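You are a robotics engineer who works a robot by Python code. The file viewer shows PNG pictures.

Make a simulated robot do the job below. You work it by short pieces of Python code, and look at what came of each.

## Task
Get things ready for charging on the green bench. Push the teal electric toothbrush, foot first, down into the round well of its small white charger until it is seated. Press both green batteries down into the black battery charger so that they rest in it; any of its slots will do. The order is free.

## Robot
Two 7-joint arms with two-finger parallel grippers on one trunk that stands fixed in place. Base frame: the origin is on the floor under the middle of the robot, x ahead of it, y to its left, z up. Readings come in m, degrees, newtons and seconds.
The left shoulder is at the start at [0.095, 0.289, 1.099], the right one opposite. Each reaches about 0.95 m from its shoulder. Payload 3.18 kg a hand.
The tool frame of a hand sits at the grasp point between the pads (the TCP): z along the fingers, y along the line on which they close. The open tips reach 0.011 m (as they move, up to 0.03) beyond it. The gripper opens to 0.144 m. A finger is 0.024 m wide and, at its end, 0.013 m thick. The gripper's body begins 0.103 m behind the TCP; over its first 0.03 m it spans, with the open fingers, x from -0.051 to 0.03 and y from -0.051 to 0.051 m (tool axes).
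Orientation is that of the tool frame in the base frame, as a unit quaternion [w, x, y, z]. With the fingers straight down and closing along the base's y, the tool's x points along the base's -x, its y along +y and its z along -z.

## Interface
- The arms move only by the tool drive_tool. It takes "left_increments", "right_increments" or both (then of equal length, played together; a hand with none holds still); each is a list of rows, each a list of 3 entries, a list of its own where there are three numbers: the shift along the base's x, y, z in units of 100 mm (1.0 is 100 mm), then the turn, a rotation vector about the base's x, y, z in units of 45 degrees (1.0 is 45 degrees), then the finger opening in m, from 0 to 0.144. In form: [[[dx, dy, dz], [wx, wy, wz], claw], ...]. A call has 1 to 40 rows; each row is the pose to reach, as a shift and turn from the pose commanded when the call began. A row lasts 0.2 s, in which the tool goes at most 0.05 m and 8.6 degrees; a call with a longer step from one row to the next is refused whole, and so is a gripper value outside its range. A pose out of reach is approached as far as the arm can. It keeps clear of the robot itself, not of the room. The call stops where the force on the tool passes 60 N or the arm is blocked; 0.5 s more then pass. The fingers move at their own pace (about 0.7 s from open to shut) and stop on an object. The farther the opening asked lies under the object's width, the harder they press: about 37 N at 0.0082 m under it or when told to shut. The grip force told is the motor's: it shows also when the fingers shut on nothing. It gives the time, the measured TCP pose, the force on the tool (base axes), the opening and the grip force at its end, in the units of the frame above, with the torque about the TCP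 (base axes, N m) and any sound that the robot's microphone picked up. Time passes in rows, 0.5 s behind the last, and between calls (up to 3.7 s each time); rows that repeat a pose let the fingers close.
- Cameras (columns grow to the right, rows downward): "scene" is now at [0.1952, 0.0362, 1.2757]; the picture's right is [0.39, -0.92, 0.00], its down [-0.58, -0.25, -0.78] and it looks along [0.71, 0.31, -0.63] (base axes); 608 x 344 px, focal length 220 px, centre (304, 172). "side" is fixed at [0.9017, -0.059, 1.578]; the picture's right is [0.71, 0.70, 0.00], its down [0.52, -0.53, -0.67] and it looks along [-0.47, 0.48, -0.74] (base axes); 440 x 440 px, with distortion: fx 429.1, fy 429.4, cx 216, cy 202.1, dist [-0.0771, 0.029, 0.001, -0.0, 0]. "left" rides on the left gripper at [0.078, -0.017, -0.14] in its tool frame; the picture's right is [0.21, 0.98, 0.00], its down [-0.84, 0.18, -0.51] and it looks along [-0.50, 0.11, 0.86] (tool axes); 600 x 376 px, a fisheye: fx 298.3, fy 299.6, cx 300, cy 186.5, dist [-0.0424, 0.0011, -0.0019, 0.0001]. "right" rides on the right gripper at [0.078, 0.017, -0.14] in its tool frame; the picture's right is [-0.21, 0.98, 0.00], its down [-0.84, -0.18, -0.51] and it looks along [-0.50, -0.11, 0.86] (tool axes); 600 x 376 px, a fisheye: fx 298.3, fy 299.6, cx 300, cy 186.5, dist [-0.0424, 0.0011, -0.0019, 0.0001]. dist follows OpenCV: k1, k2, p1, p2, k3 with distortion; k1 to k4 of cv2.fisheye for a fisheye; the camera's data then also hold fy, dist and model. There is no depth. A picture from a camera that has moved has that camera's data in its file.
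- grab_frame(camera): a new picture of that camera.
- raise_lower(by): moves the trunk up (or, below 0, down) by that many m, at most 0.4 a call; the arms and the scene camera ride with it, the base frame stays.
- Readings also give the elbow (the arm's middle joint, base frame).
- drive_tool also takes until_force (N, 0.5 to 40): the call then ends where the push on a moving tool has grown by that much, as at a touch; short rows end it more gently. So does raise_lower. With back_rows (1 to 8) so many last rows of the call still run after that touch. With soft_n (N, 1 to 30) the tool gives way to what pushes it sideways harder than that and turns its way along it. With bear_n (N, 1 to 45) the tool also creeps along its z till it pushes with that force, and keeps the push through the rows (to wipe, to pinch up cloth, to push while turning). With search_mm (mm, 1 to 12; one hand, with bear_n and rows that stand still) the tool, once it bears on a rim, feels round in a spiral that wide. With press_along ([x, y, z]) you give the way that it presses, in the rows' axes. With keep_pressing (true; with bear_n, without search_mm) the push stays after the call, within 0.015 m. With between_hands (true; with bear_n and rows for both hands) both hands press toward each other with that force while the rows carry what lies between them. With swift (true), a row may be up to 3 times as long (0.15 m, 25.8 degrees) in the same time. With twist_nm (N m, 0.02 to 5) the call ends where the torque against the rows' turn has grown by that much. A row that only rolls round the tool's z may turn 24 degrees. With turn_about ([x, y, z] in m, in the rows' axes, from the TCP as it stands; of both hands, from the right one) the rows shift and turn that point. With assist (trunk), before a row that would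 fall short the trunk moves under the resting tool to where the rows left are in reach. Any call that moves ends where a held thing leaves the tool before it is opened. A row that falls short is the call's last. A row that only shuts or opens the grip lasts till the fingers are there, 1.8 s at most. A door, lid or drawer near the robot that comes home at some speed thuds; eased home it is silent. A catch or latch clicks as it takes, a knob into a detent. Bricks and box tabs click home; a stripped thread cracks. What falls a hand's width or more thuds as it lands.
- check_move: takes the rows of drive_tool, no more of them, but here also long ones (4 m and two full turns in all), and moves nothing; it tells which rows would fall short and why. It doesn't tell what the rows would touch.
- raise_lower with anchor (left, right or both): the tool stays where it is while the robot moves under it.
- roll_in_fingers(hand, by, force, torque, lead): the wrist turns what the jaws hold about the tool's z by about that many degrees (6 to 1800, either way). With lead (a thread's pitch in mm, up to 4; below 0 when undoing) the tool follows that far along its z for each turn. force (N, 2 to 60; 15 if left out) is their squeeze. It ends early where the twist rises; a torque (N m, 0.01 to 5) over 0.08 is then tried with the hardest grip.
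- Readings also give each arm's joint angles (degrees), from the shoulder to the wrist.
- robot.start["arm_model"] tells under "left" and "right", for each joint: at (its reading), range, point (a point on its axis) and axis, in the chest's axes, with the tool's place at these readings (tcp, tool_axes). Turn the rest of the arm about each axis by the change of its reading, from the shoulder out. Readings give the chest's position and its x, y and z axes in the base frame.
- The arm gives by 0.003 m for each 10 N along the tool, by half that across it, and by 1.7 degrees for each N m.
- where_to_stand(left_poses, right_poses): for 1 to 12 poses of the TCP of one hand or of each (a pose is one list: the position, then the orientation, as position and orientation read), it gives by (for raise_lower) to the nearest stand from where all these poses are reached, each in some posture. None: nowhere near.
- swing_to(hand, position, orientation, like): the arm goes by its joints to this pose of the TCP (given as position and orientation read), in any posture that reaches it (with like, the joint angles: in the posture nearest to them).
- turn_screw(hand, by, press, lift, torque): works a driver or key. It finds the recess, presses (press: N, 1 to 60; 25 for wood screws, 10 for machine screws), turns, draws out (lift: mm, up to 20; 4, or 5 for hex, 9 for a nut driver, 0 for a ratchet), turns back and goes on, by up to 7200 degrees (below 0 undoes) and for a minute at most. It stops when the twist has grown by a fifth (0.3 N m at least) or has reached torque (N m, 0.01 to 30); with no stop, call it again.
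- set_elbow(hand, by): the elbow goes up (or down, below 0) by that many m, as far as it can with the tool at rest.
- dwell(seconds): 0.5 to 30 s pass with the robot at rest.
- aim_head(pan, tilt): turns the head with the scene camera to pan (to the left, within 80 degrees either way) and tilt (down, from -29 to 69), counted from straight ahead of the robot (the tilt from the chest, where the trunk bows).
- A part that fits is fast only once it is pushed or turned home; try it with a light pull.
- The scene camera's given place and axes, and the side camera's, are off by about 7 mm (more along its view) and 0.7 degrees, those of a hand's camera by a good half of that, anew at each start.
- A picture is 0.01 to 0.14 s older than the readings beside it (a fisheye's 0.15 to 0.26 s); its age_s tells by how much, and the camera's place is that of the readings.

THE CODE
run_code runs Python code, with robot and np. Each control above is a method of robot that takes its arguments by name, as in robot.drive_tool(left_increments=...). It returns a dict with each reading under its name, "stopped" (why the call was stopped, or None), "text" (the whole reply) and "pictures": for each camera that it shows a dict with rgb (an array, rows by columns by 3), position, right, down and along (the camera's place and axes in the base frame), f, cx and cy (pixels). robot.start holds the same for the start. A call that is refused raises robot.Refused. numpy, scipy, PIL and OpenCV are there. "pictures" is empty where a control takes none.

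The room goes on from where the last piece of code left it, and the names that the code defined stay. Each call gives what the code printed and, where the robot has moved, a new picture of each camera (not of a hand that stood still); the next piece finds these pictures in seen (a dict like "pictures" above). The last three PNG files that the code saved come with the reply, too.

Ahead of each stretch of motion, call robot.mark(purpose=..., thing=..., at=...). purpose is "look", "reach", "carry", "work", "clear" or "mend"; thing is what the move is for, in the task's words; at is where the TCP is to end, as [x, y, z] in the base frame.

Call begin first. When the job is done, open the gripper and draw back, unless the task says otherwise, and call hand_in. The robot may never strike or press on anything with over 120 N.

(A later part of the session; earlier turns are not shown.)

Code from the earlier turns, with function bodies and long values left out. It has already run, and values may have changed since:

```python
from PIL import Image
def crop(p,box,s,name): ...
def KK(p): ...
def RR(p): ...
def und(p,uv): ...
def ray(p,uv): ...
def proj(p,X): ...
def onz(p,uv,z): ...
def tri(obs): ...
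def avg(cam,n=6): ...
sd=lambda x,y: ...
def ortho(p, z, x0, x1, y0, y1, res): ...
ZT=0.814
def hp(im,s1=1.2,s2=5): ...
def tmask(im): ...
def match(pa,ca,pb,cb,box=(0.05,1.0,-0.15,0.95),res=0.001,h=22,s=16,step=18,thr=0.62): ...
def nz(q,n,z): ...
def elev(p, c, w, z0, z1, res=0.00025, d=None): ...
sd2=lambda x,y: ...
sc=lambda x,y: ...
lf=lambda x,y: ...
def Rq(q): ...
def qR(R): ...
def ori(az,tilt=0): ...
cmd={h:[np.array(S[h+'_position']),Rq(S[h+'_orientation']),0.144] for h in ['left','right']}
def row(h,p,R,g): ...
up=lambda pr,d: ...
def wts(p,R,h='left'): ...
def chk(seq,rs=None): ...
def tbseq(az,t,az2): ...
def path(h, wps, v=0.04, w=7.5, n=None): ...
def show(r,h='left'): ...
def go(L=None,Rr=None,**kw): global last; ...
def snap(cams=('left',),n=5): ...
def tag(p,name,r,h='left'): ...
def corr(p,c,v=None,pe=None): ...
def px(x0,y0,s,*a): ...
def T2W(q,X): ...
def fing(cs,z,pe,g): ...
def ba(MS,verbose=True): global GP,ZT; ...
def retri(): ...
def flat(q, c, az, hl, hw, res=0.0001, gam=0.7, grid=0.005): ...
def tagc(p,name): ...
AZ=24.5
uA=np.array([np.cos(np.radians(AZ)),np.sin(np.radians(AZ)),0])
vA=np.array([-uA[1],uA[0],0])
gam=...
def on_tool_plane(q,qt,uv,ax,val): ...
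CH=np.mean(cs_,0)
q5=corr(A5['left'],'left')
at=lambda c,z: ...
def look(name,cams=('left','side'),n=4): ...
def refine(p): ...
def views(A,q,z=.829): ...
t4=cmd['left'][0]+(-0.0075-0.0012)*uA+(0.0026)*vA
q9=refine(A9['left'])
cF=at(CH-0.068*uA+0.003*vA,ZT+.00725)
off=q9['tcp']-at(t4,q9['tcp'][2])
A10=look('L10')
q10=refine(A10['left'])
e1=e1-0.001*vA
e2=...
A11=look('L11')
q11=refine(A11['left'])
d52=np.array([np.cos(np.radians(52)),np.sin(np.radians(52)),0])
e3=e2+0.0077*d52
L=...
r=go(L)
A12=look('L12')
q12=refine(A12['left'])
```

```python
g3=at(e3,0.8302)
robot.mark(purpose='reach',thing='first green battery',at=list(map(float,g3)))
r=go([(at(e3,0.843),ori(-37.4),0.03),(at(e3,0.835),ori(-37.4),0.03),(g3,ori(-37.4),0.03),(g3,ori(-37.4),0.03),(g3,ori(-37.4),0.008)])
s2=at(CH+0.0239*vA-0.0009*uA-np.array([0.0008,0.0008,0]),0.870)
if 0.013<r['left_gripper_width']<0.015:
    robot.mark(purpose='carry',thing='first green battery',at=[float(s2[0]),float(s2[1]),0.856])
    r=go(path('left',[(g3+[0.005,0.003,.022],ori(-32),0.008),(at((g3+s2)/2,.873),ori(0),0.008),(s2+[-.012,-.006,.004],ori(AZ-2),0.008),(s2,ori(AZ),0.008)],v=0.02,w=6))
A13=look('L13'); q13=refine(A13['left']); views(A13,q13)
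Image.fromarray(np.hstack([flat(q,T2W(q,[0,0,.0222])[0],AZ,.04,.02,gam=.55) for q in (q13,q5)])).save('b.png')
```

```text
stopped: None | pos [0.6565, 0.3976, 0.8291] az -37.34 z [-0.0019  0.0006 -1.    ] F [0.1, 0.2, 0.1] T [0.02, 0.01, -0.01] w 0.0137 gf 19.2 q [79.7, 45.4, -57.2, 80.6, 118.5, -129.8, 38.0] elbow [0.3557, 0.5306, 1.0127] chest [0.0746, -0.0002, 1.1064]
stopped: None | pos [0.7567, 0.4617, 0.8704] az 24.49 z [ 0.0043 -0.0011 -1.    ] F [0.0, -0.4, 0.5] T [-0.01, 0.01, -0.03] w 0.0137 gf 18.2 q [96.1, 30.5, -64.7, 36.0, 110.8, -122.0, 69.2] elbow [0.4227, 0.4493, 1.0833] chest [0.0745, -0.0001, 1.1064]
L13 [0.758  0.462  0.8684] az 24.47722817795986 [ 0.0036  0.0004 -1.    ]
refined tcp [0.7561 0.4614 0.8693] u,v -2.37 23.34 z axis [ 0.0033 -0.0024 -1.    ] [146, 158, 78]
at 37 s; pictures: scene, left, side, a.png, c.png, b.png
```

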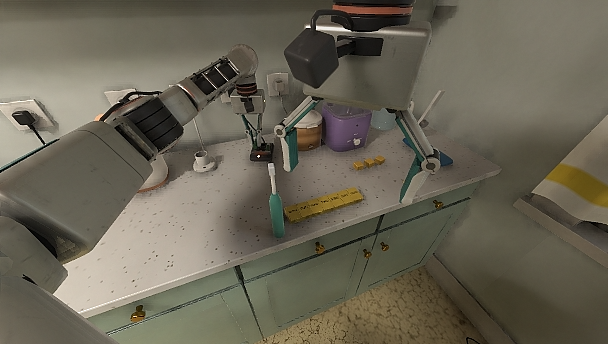

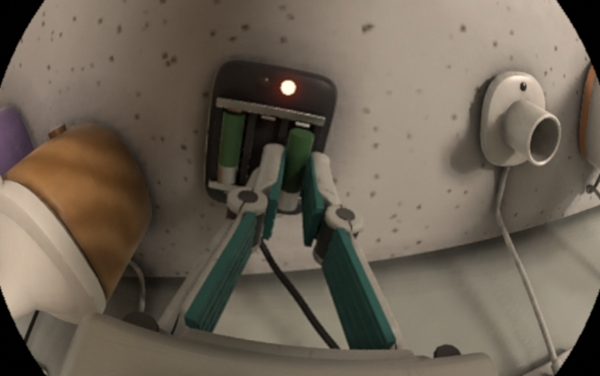

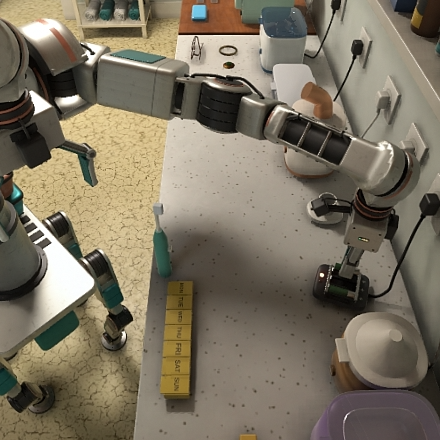

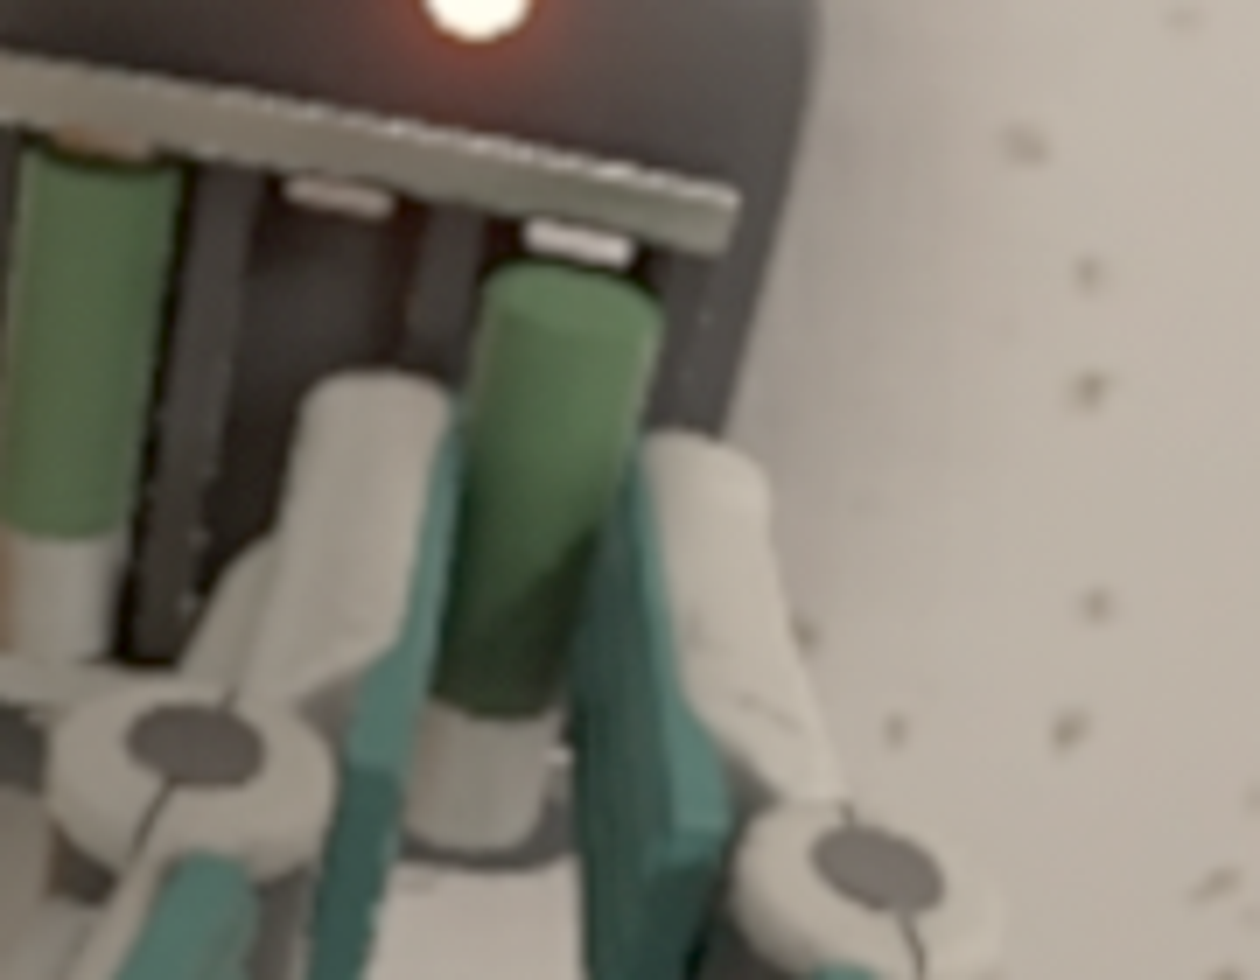

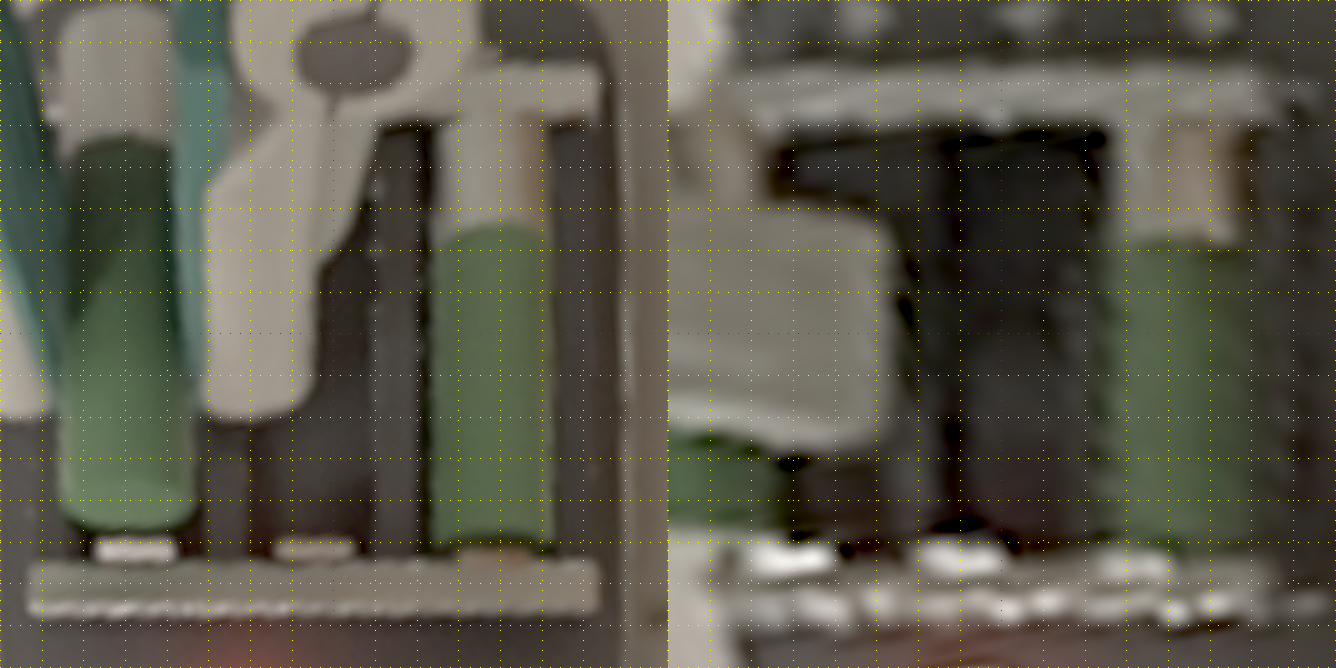

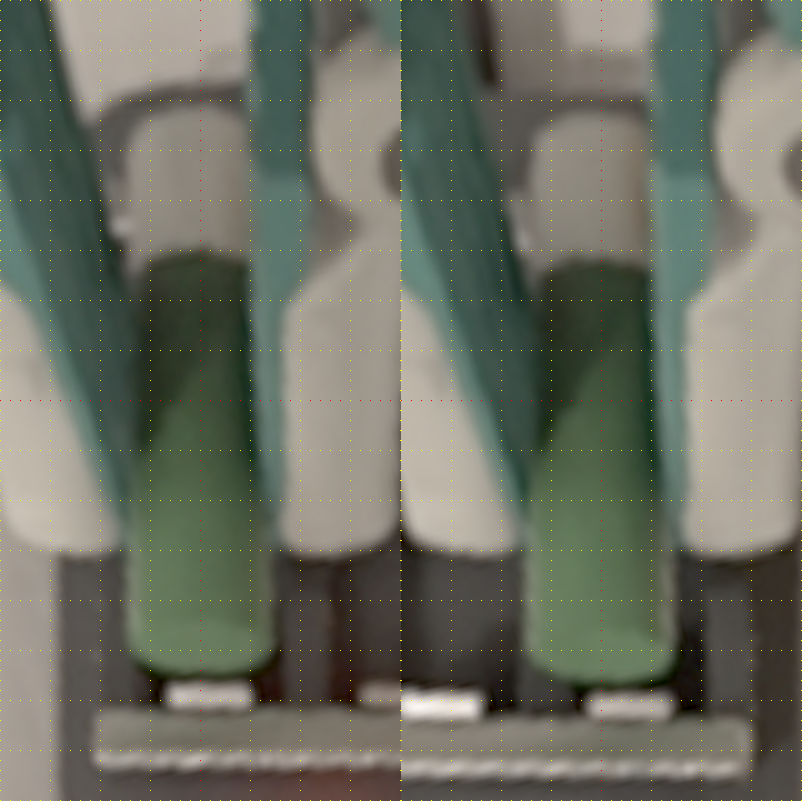

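```python
t5=s2+0.0005*uA+0.0003*vA
robot.mark(purpose='work',thing='first green battery',at=[float(t5[0]),float(t5[1]),0.856])
r=go([(at(t5,z),ori(AZ),0.008) for z in (0.866,0.862,0.8595,0.858,0.857,0.856)],until_force=10)
print(r['text'].split('\n')[-1:])
if np.linalg.norm(r['left_ft_force'])<6 and r['left_position'][2]<0.858:
    z=cmd['left'][0][2]
    r=go([(at(t5,z),ori(AZ),0.019),(at(t5,0.863),ori(AZ),0.019),(at(t5,0.871),ori(AZ),0.019),(at(t5-0.003*uA,0.8755),ori(AZ),0.019)])
A14=look('L14'); q14=refine(A14['left']); views(A14,q14)
```

```text
stopped: None | pos [0.7565, 0.4623, 0.8568] az 24.37 z [ 0.0024 -0.0015 -1.    ] F [0.5, 0.3, 7.2] T [-0.07, 0.16, -0.03] w 0.0137 gf 19.7 q [95.1, 30.3, -64.6, 35.5, 109.7, -120.3, 67.9] elbow [0.4177, 0.4491, 1.073] chest [0.0742, -0.0004, 1.1066]
['head pan, tilt: [23.2, 39.1]']
L14 [0.7567 0.461  0.8573] az 24.45475800323144 [-0.0025 -0.0013 -1.    ]
refined tcp [0.7571 0.4618 0.8571] u,v -1.26 23.26 z axis [ 0.004  -0.0013 -1.    ] [146, 157, 80]
at 39 s; pictures: scene, left, side, a.png, b.png, c.png
```

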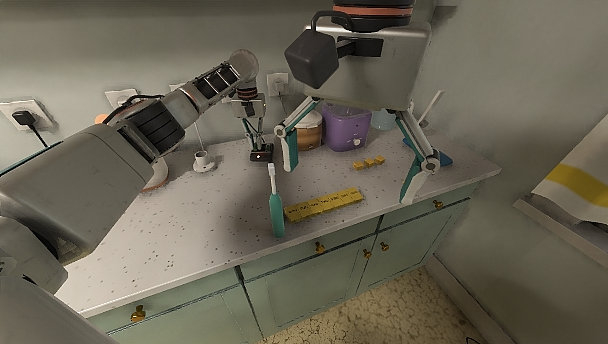

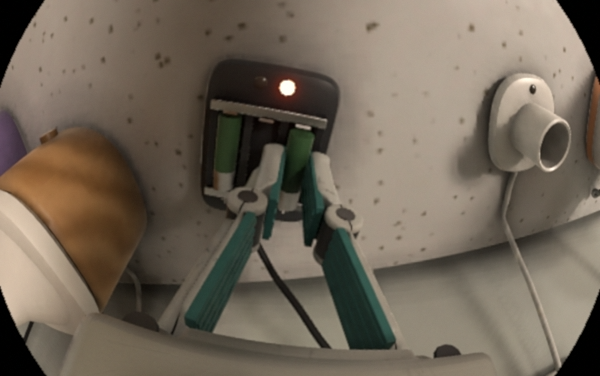

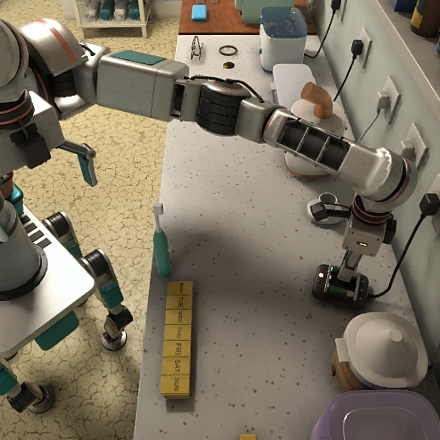

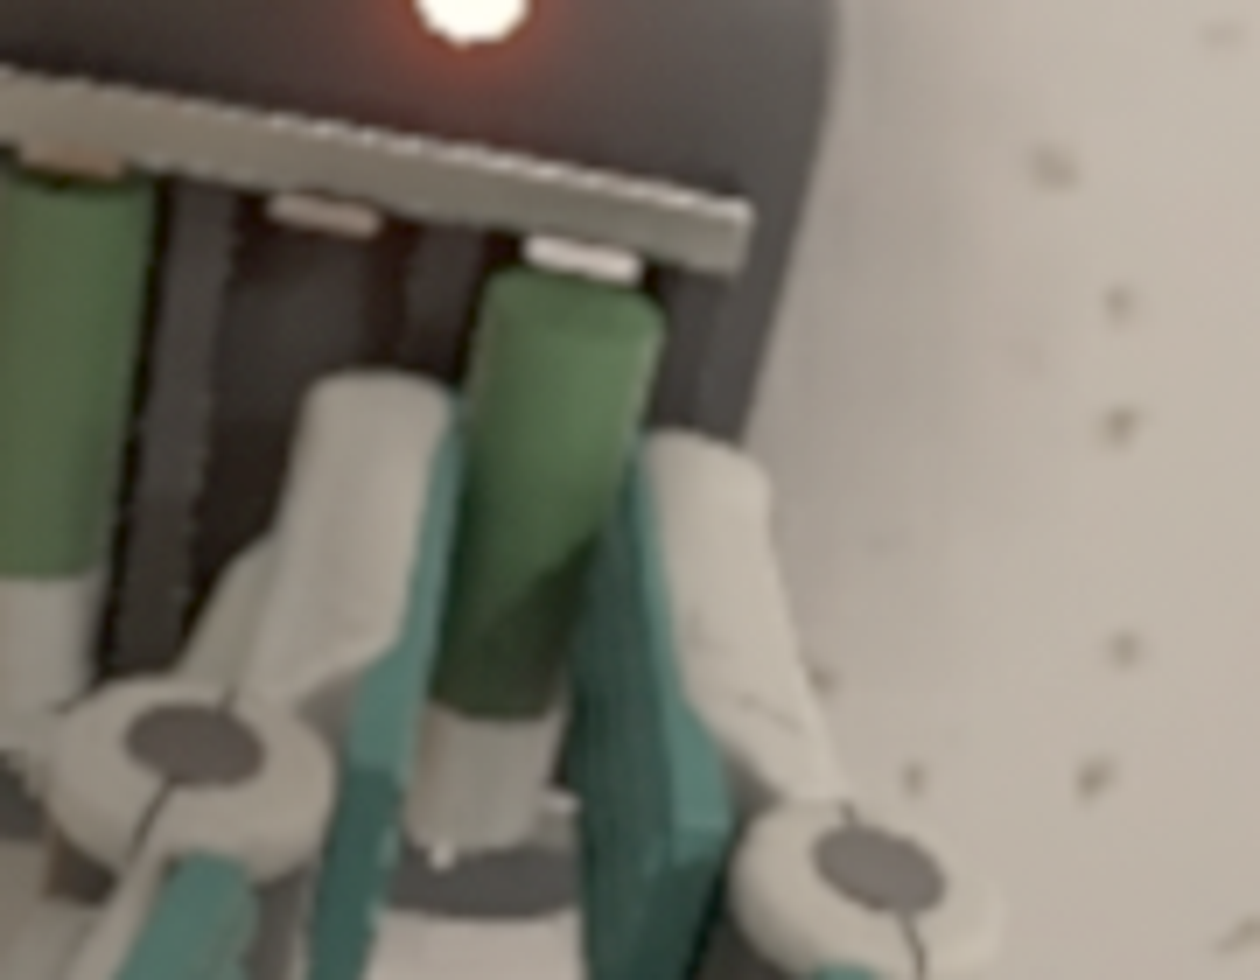

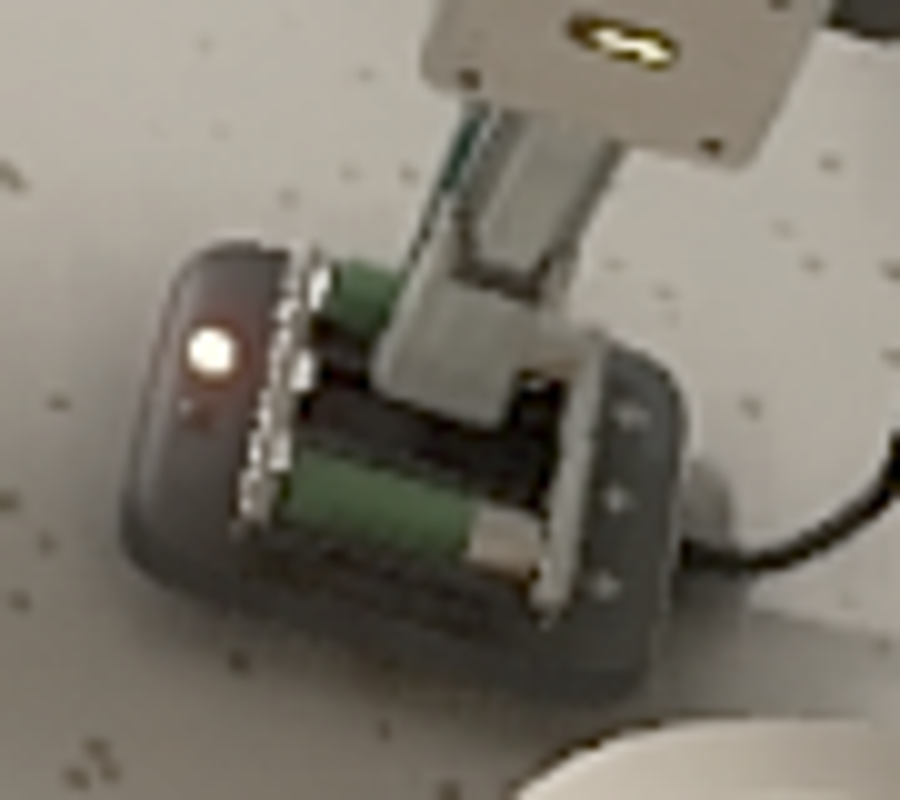

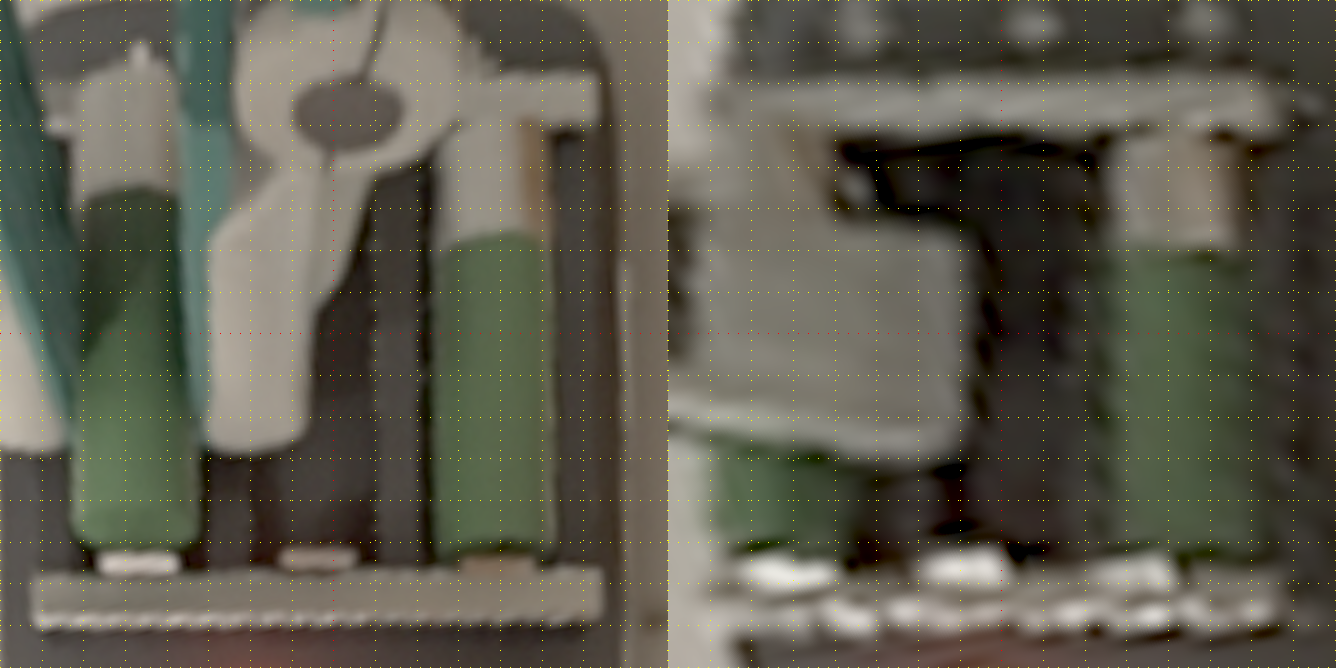

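```python
robot.mark(purpose='work',thing='first green battery',at=[float(t5[0]),float(t5[1]),0.860])
r=go([(at(t5,0.856),ori(AZ),0.019),(at(t5,0.863),ori(AZ),0.019),(at(t5,0.871),ori(AZ),0.019),(at(t5-0.004*uA,0.8755),ori(AZ),0.019)])
A15=look('L15'); q15=refine(A15['left']); views(A15,q15)
```

```text
stopped: None | pos [0.7528, 0.4622, 0.8754] az 24.37 z [ 0.0024 -0.0015 -1.    ] F [0.7, 0.2, -0.1] T [0.02, -0.01, 0.03] w 0.0188 gf 0.0 q [95.9, 31.5, -64.2, 38.3, 111.8, -123.6, 71.2] elbow [0.4188, 0.4541, 1.0791] chest [0.0745, -0.0003, 1.1064]
L15 [0.7538 0.4602 0.8738] az 24.401056159687922 [ 0.0019 -0.0019 -1.    ]
refined tcp [0.754  0.4619 0.8732] u,v -4.05 24.71 z axis [ 0.0054 -0.0011 -1.    ] [160, 166, 86]
at 45 s; pictures: scene, left, side, a.png, b.png, c.png
```

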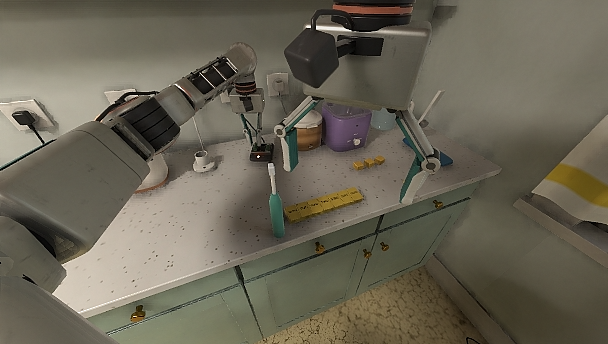

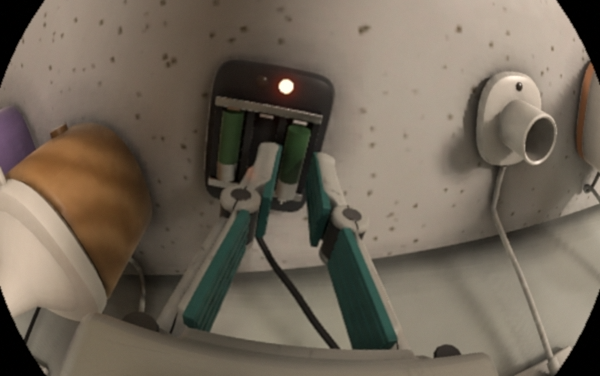

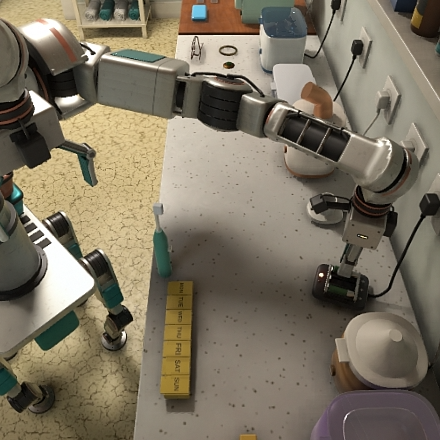

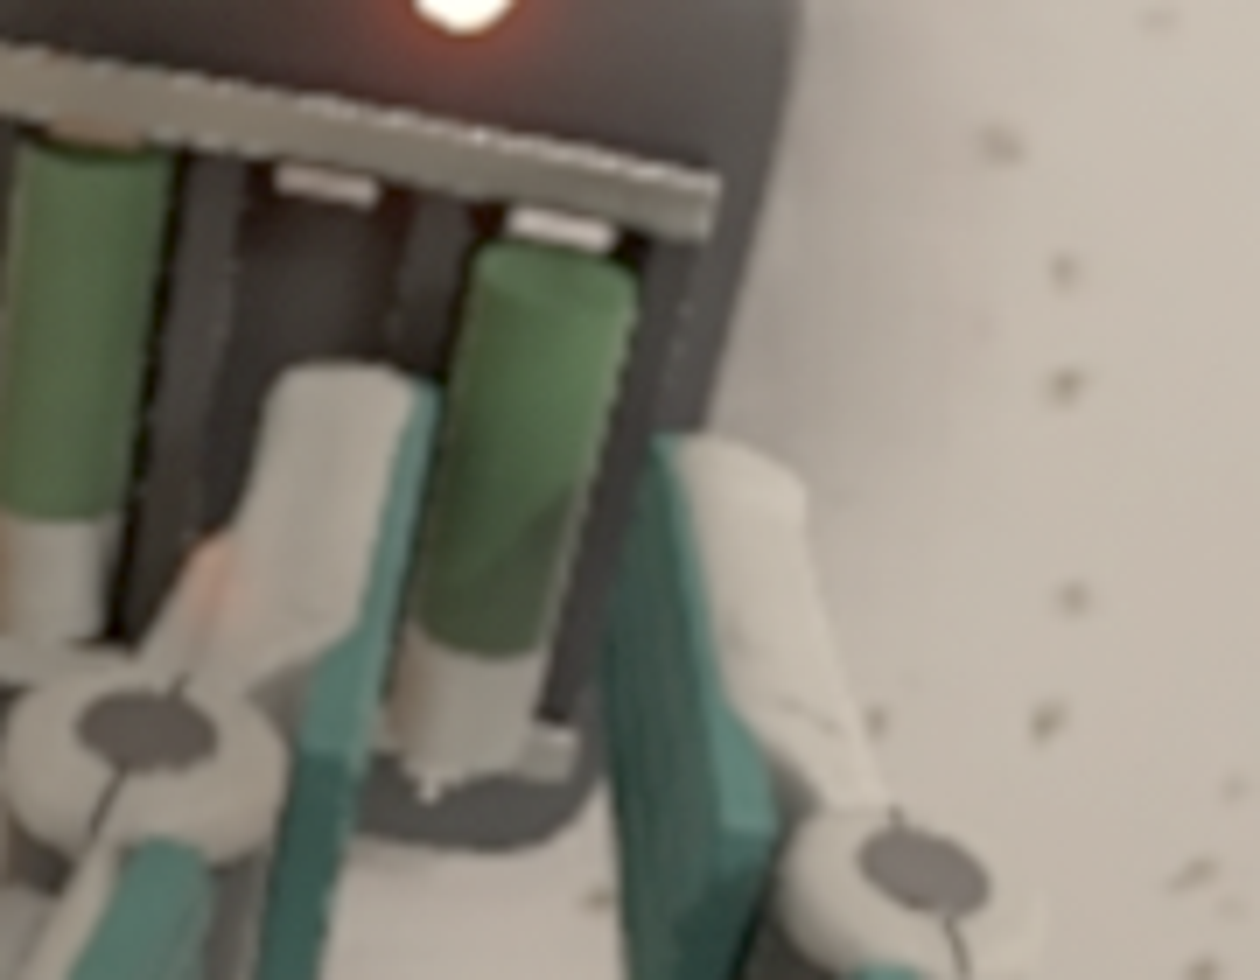

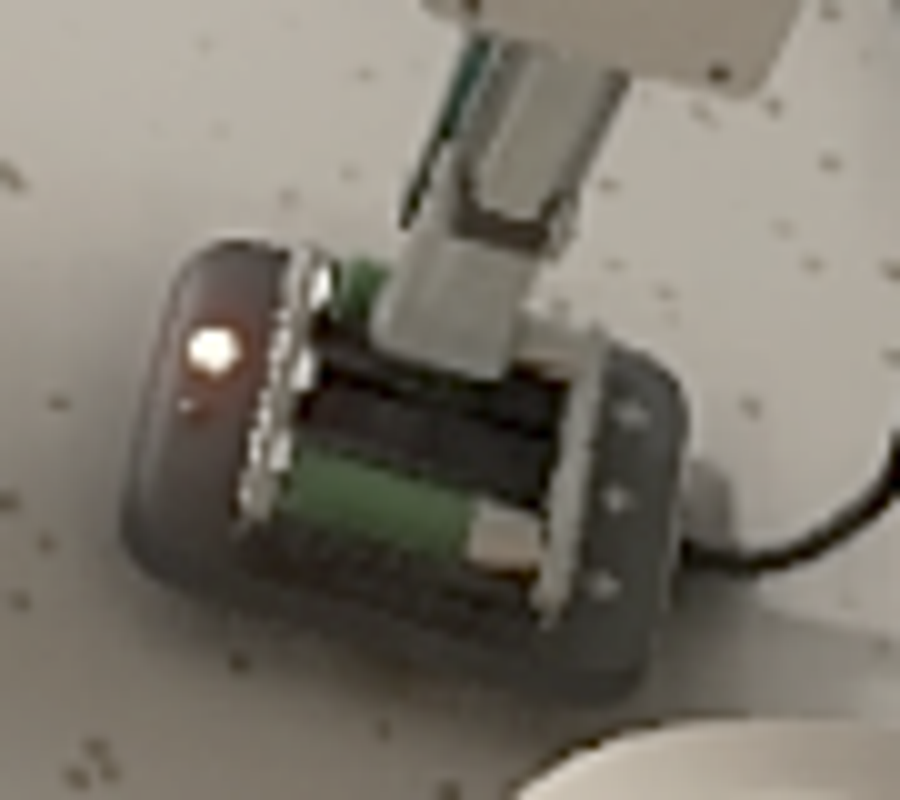

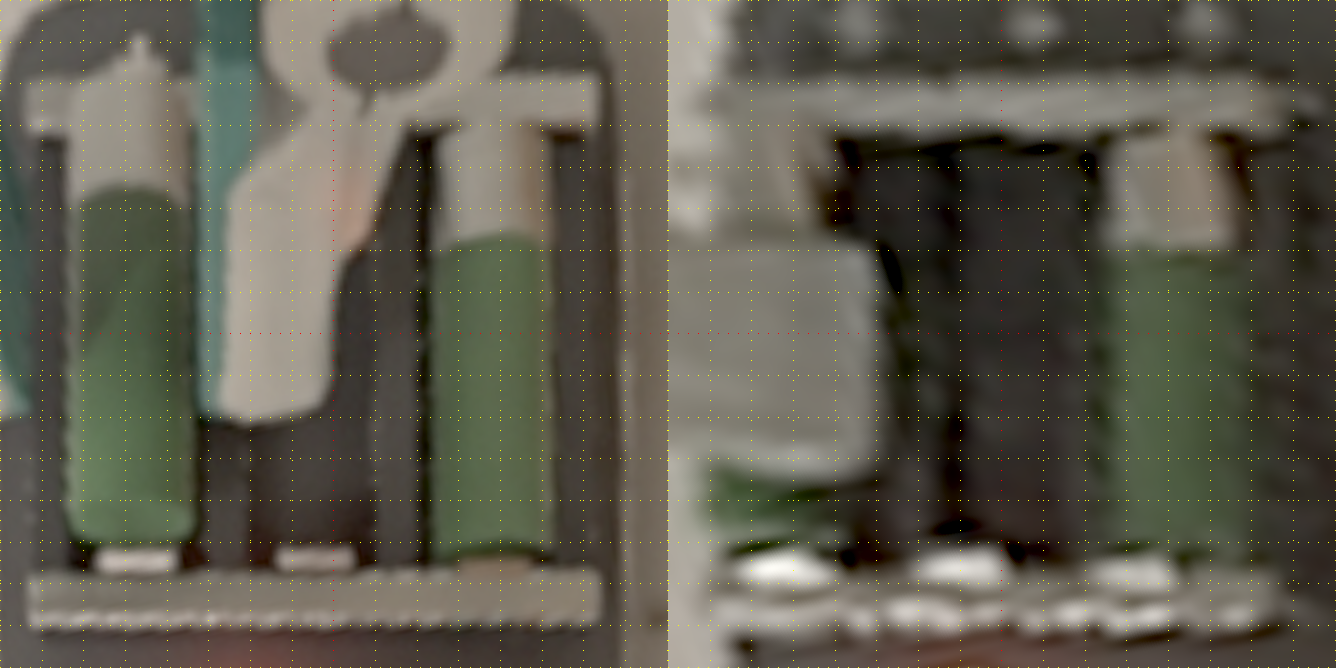

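```python
t6=cmd['left'][0]-0.0008*vA
robot.mark(purpose='work',thing='first green battery',at=[float(t6[0]),float(t6[1]),0.860])
r=go([(at(t6,0.875),ori(AZ),0.0),(at(t6,0.874),ori(AZ),0.0)])
L=[(at(t6-uA*min(0.001,max(0,0.870-z)*0.15),z),ori(AZ),0.0) for z in np.arange(0.872,0.8459,-0.002)]
r=go(L,until_force=20); print(r['text'].split('\n')[-2:])
A16=look('L16'); q16=refine(A16['left']); views(A16,q16)
```

```text
stopped: None | pos [0.7523, 0.4619, 0.8727] az 24.37 z [ 0.0004 -0.002  -1.    ] F [0.2, -0.3, -0.8] T [0.02, -0.03, 0.01] w 0.0 gf 28.9 q [95.8, 31.4, -64.2, 38.2, 111.7, -123.3, 71.1] elbow [0.4182, 0.4521, 1.0779] chest [0.0746, -0.0002, 1.1064]
stopped: stopped in row 12 (left hand): the force on the tool changed by as much as was asked; the commanded pose now lies on the row's line, as far along as the tool got | pos [0.7538, 0.458, 0.8639] az 24.35 z [ 0.0087 -0.0022 -1.    ] F [-1.3, -1.3, 3.6] T [0.02, -0.05, 0.03] w 0.0 gf 29.1 q [94.8, 31.7, -63.7, 39.2, 110.6, -121.8, 70.7] elbow [0.4157, 0.4573, 1.075] chest [0.0743, -0.0005, 1.1061]
['head pan, tilt: [23.2, 39.1]', "stopped in row 12 (left hand): the force on the tool changed by as much as was asked; the commanded pose now lies on the row's line, as far along as the tool got"]
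L16 [0.754  0.4574 0.8632] az 24.3752348426527 [ 0.0103 -0.003  -0.9999]
refined tcp [0.7545 0.4582 0.8636] u,v -5.18 21.1 z axis [ 0.014  -0.0025 -0.9999] [162, 174, 90]
at 49 s; pictures: scene, left, side, a.png, b.png, c.png
```

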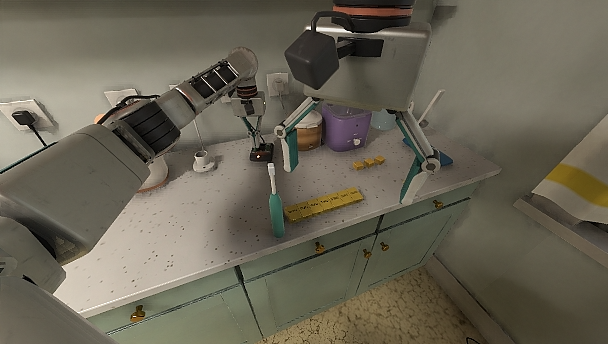

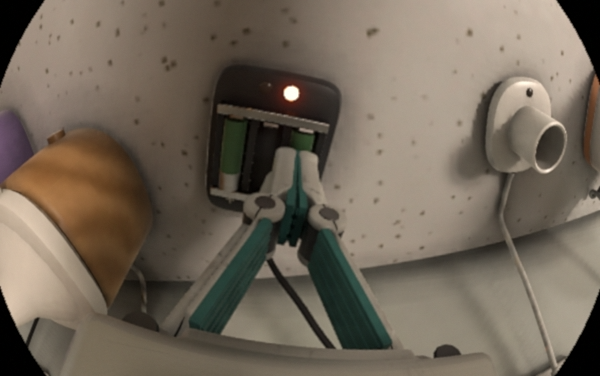

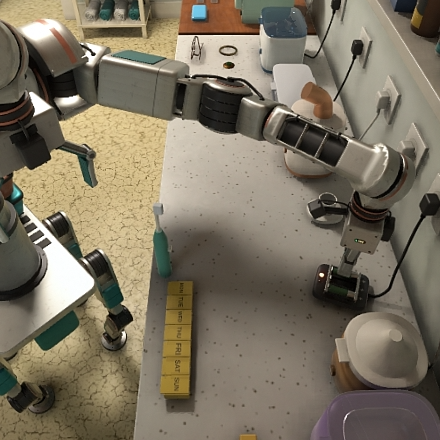

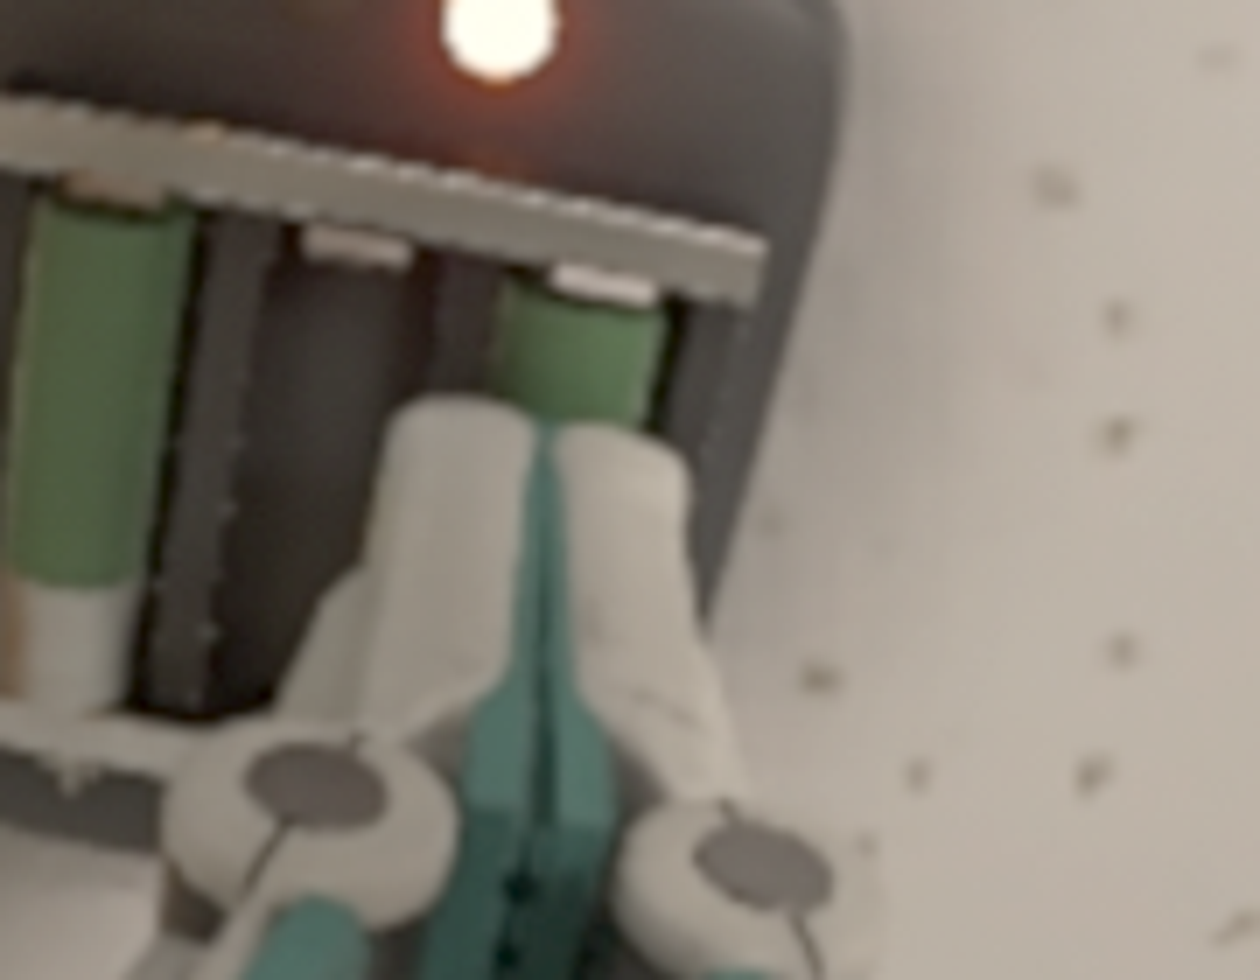

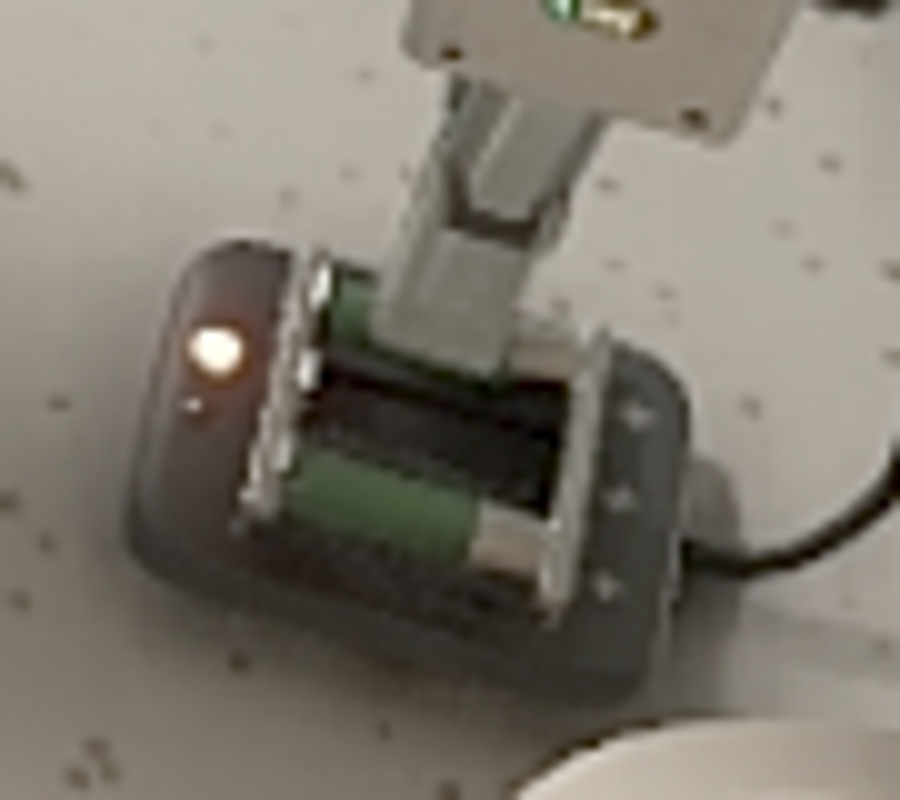

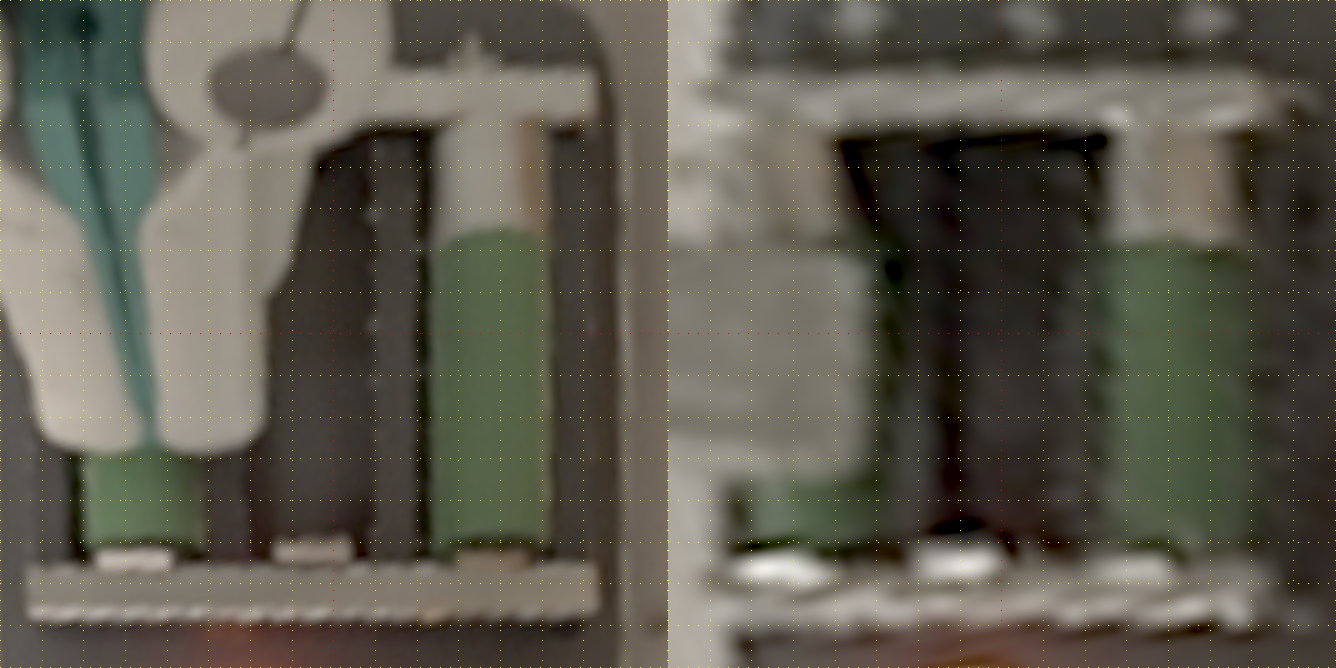

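```python
cmd['left']=[at(t6-0.001*uA,0.8635),ori(AZ),0.0]
t7=t6+0.013*uA
robot.mark(purpose='work',thing='first green battery',at=[float(t7[0]),float(t7[1]),0.860])
r=go([(at(t6+0.001*uA,0.869),ori(AZ),0.0),(at(t6+0.008*uA,0.8705),ori(AZ),0.0),(at(t7,0.870),ori(AZ),0.0)])
A17=look('L17'); q17=refine(A17['left']); views(A17,q17)
```

```text
stopped: None | pos [0.765, 0.4659, 0.8688] az 24.24 z [-0.0004  0.002  -1.    ] F [0.7, 0.0, -0.1] T [-0.02, 0.01, 0.0] w 0.0 gf 29.0 q [97.7, 26.5, -63.9, 26.9, 107.4, -120.0, 63.3] elbow [0.4344, 0.426, 1.0908] chest [0.0746, -0.0002, 1.1064]
L17 [0.7652 0.4649 0.868 ] az 24.386431791397815 [-0.0012  0.0021 -1.    ]
refined tcp [0.7658 0.4654 0.8687] u,v 8.14 23.02 z axis [ 0.0027  0.0008 -1.    ] [128, 156, 75]
at 51 s; pictures: scene, left, side, a.png, b.png, c.png
```

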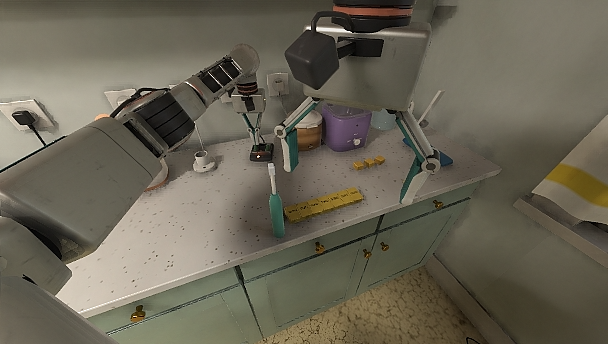

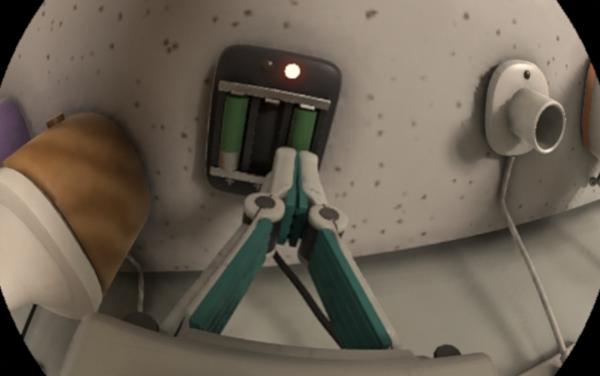

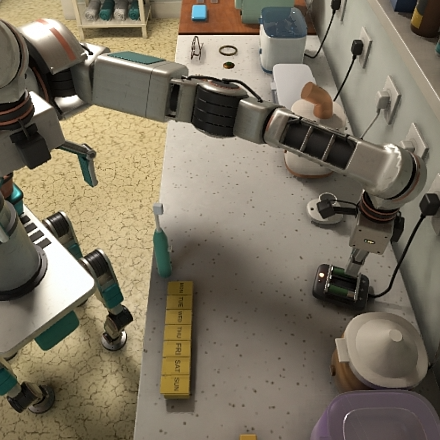

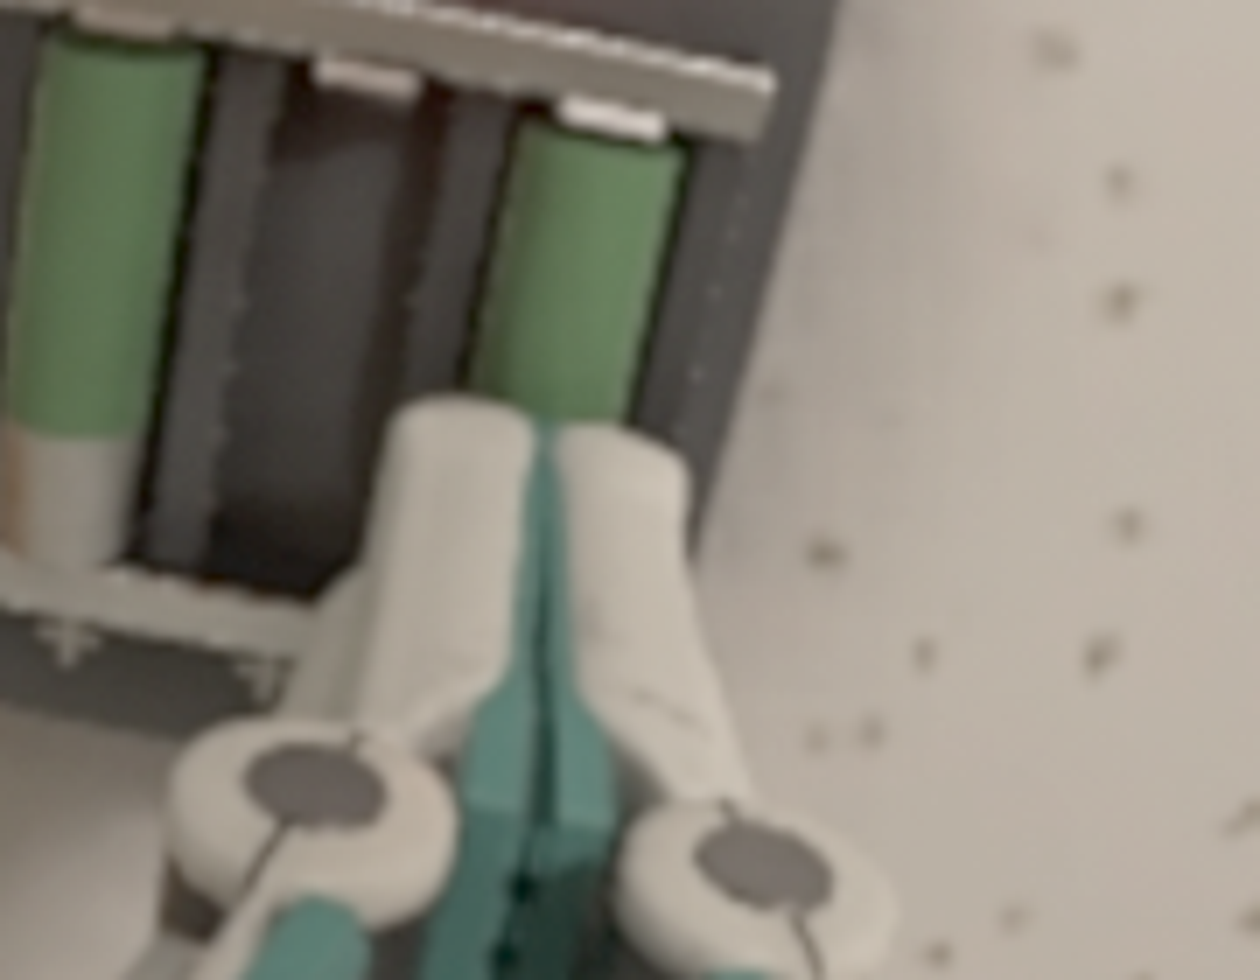

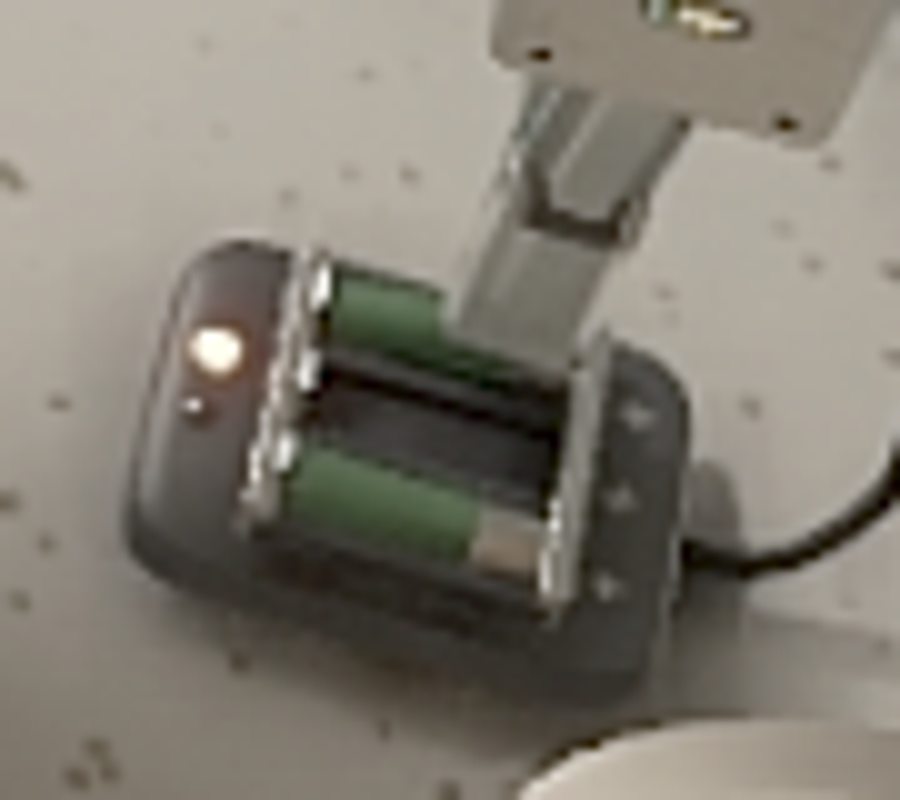

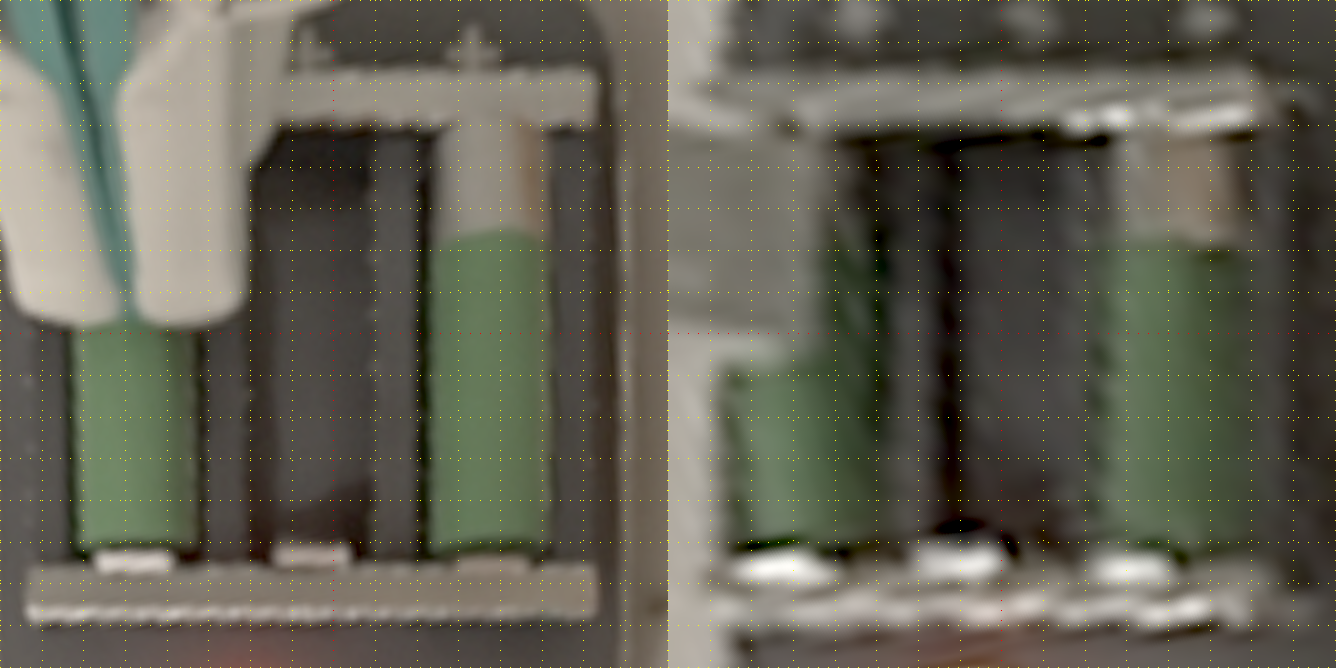

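```python
robot.mark(purpose='work',thing='first green battery',at=[float(t7[0]),float(t7[1]),0.860])
L=[(at(t7+0.0005*vA-uA*min(0.0025,max(0,0.867-z)*0.25),z),ori(AZ),0.0) for z in np.arange(0.868,0.8459,-0.002)]
r=go(L,until_force=22); print(r['text'].split('\n')[-2:])
A18=look('L18'); q18=refine(A18['left']); views(A18,q18)
```

```text
stopped: stopped in row 12 (left hand): the force on the tool changed by as much as was asked; the commanded pose now lies on the row's line, as far along as the tool got | pos [0.7638, 0.4656, 0.8593] az 24.13 z [ 0.0028 -0.0035 -1.    ] F [-0.8, -0.6, 2.3] T [0.0, -0.06, -0.01] w 0.0 gf 30.3 q [96.2, 27.9, -63.1, 30.1, 107.2, -119.7, 64.4] elbow [0.4269, 0.4313, 1.0805] chest [0.0745, -0.0004, 1.106]
['head pan, tilt: [23.2, 39.1]', "stopped in row 12 (left hand): the force on the tool changed by as much as was asked; the commanded pose now lies on the row's line, as far along as the tool got"]
L18 [0.7633 0.4645 0.8595] az 24.256912415519395 [ 0.0052 -0.0029 -1.    ]
refined tcp [0.7641 0.4645 0.8598] u,v 6.17 22.84 z axis [ 0.0068 -0.0015 -1.    ] [128, 149, 72]
at 53 s; pictures: scene, left, side, a.png, b.png, c.png
```

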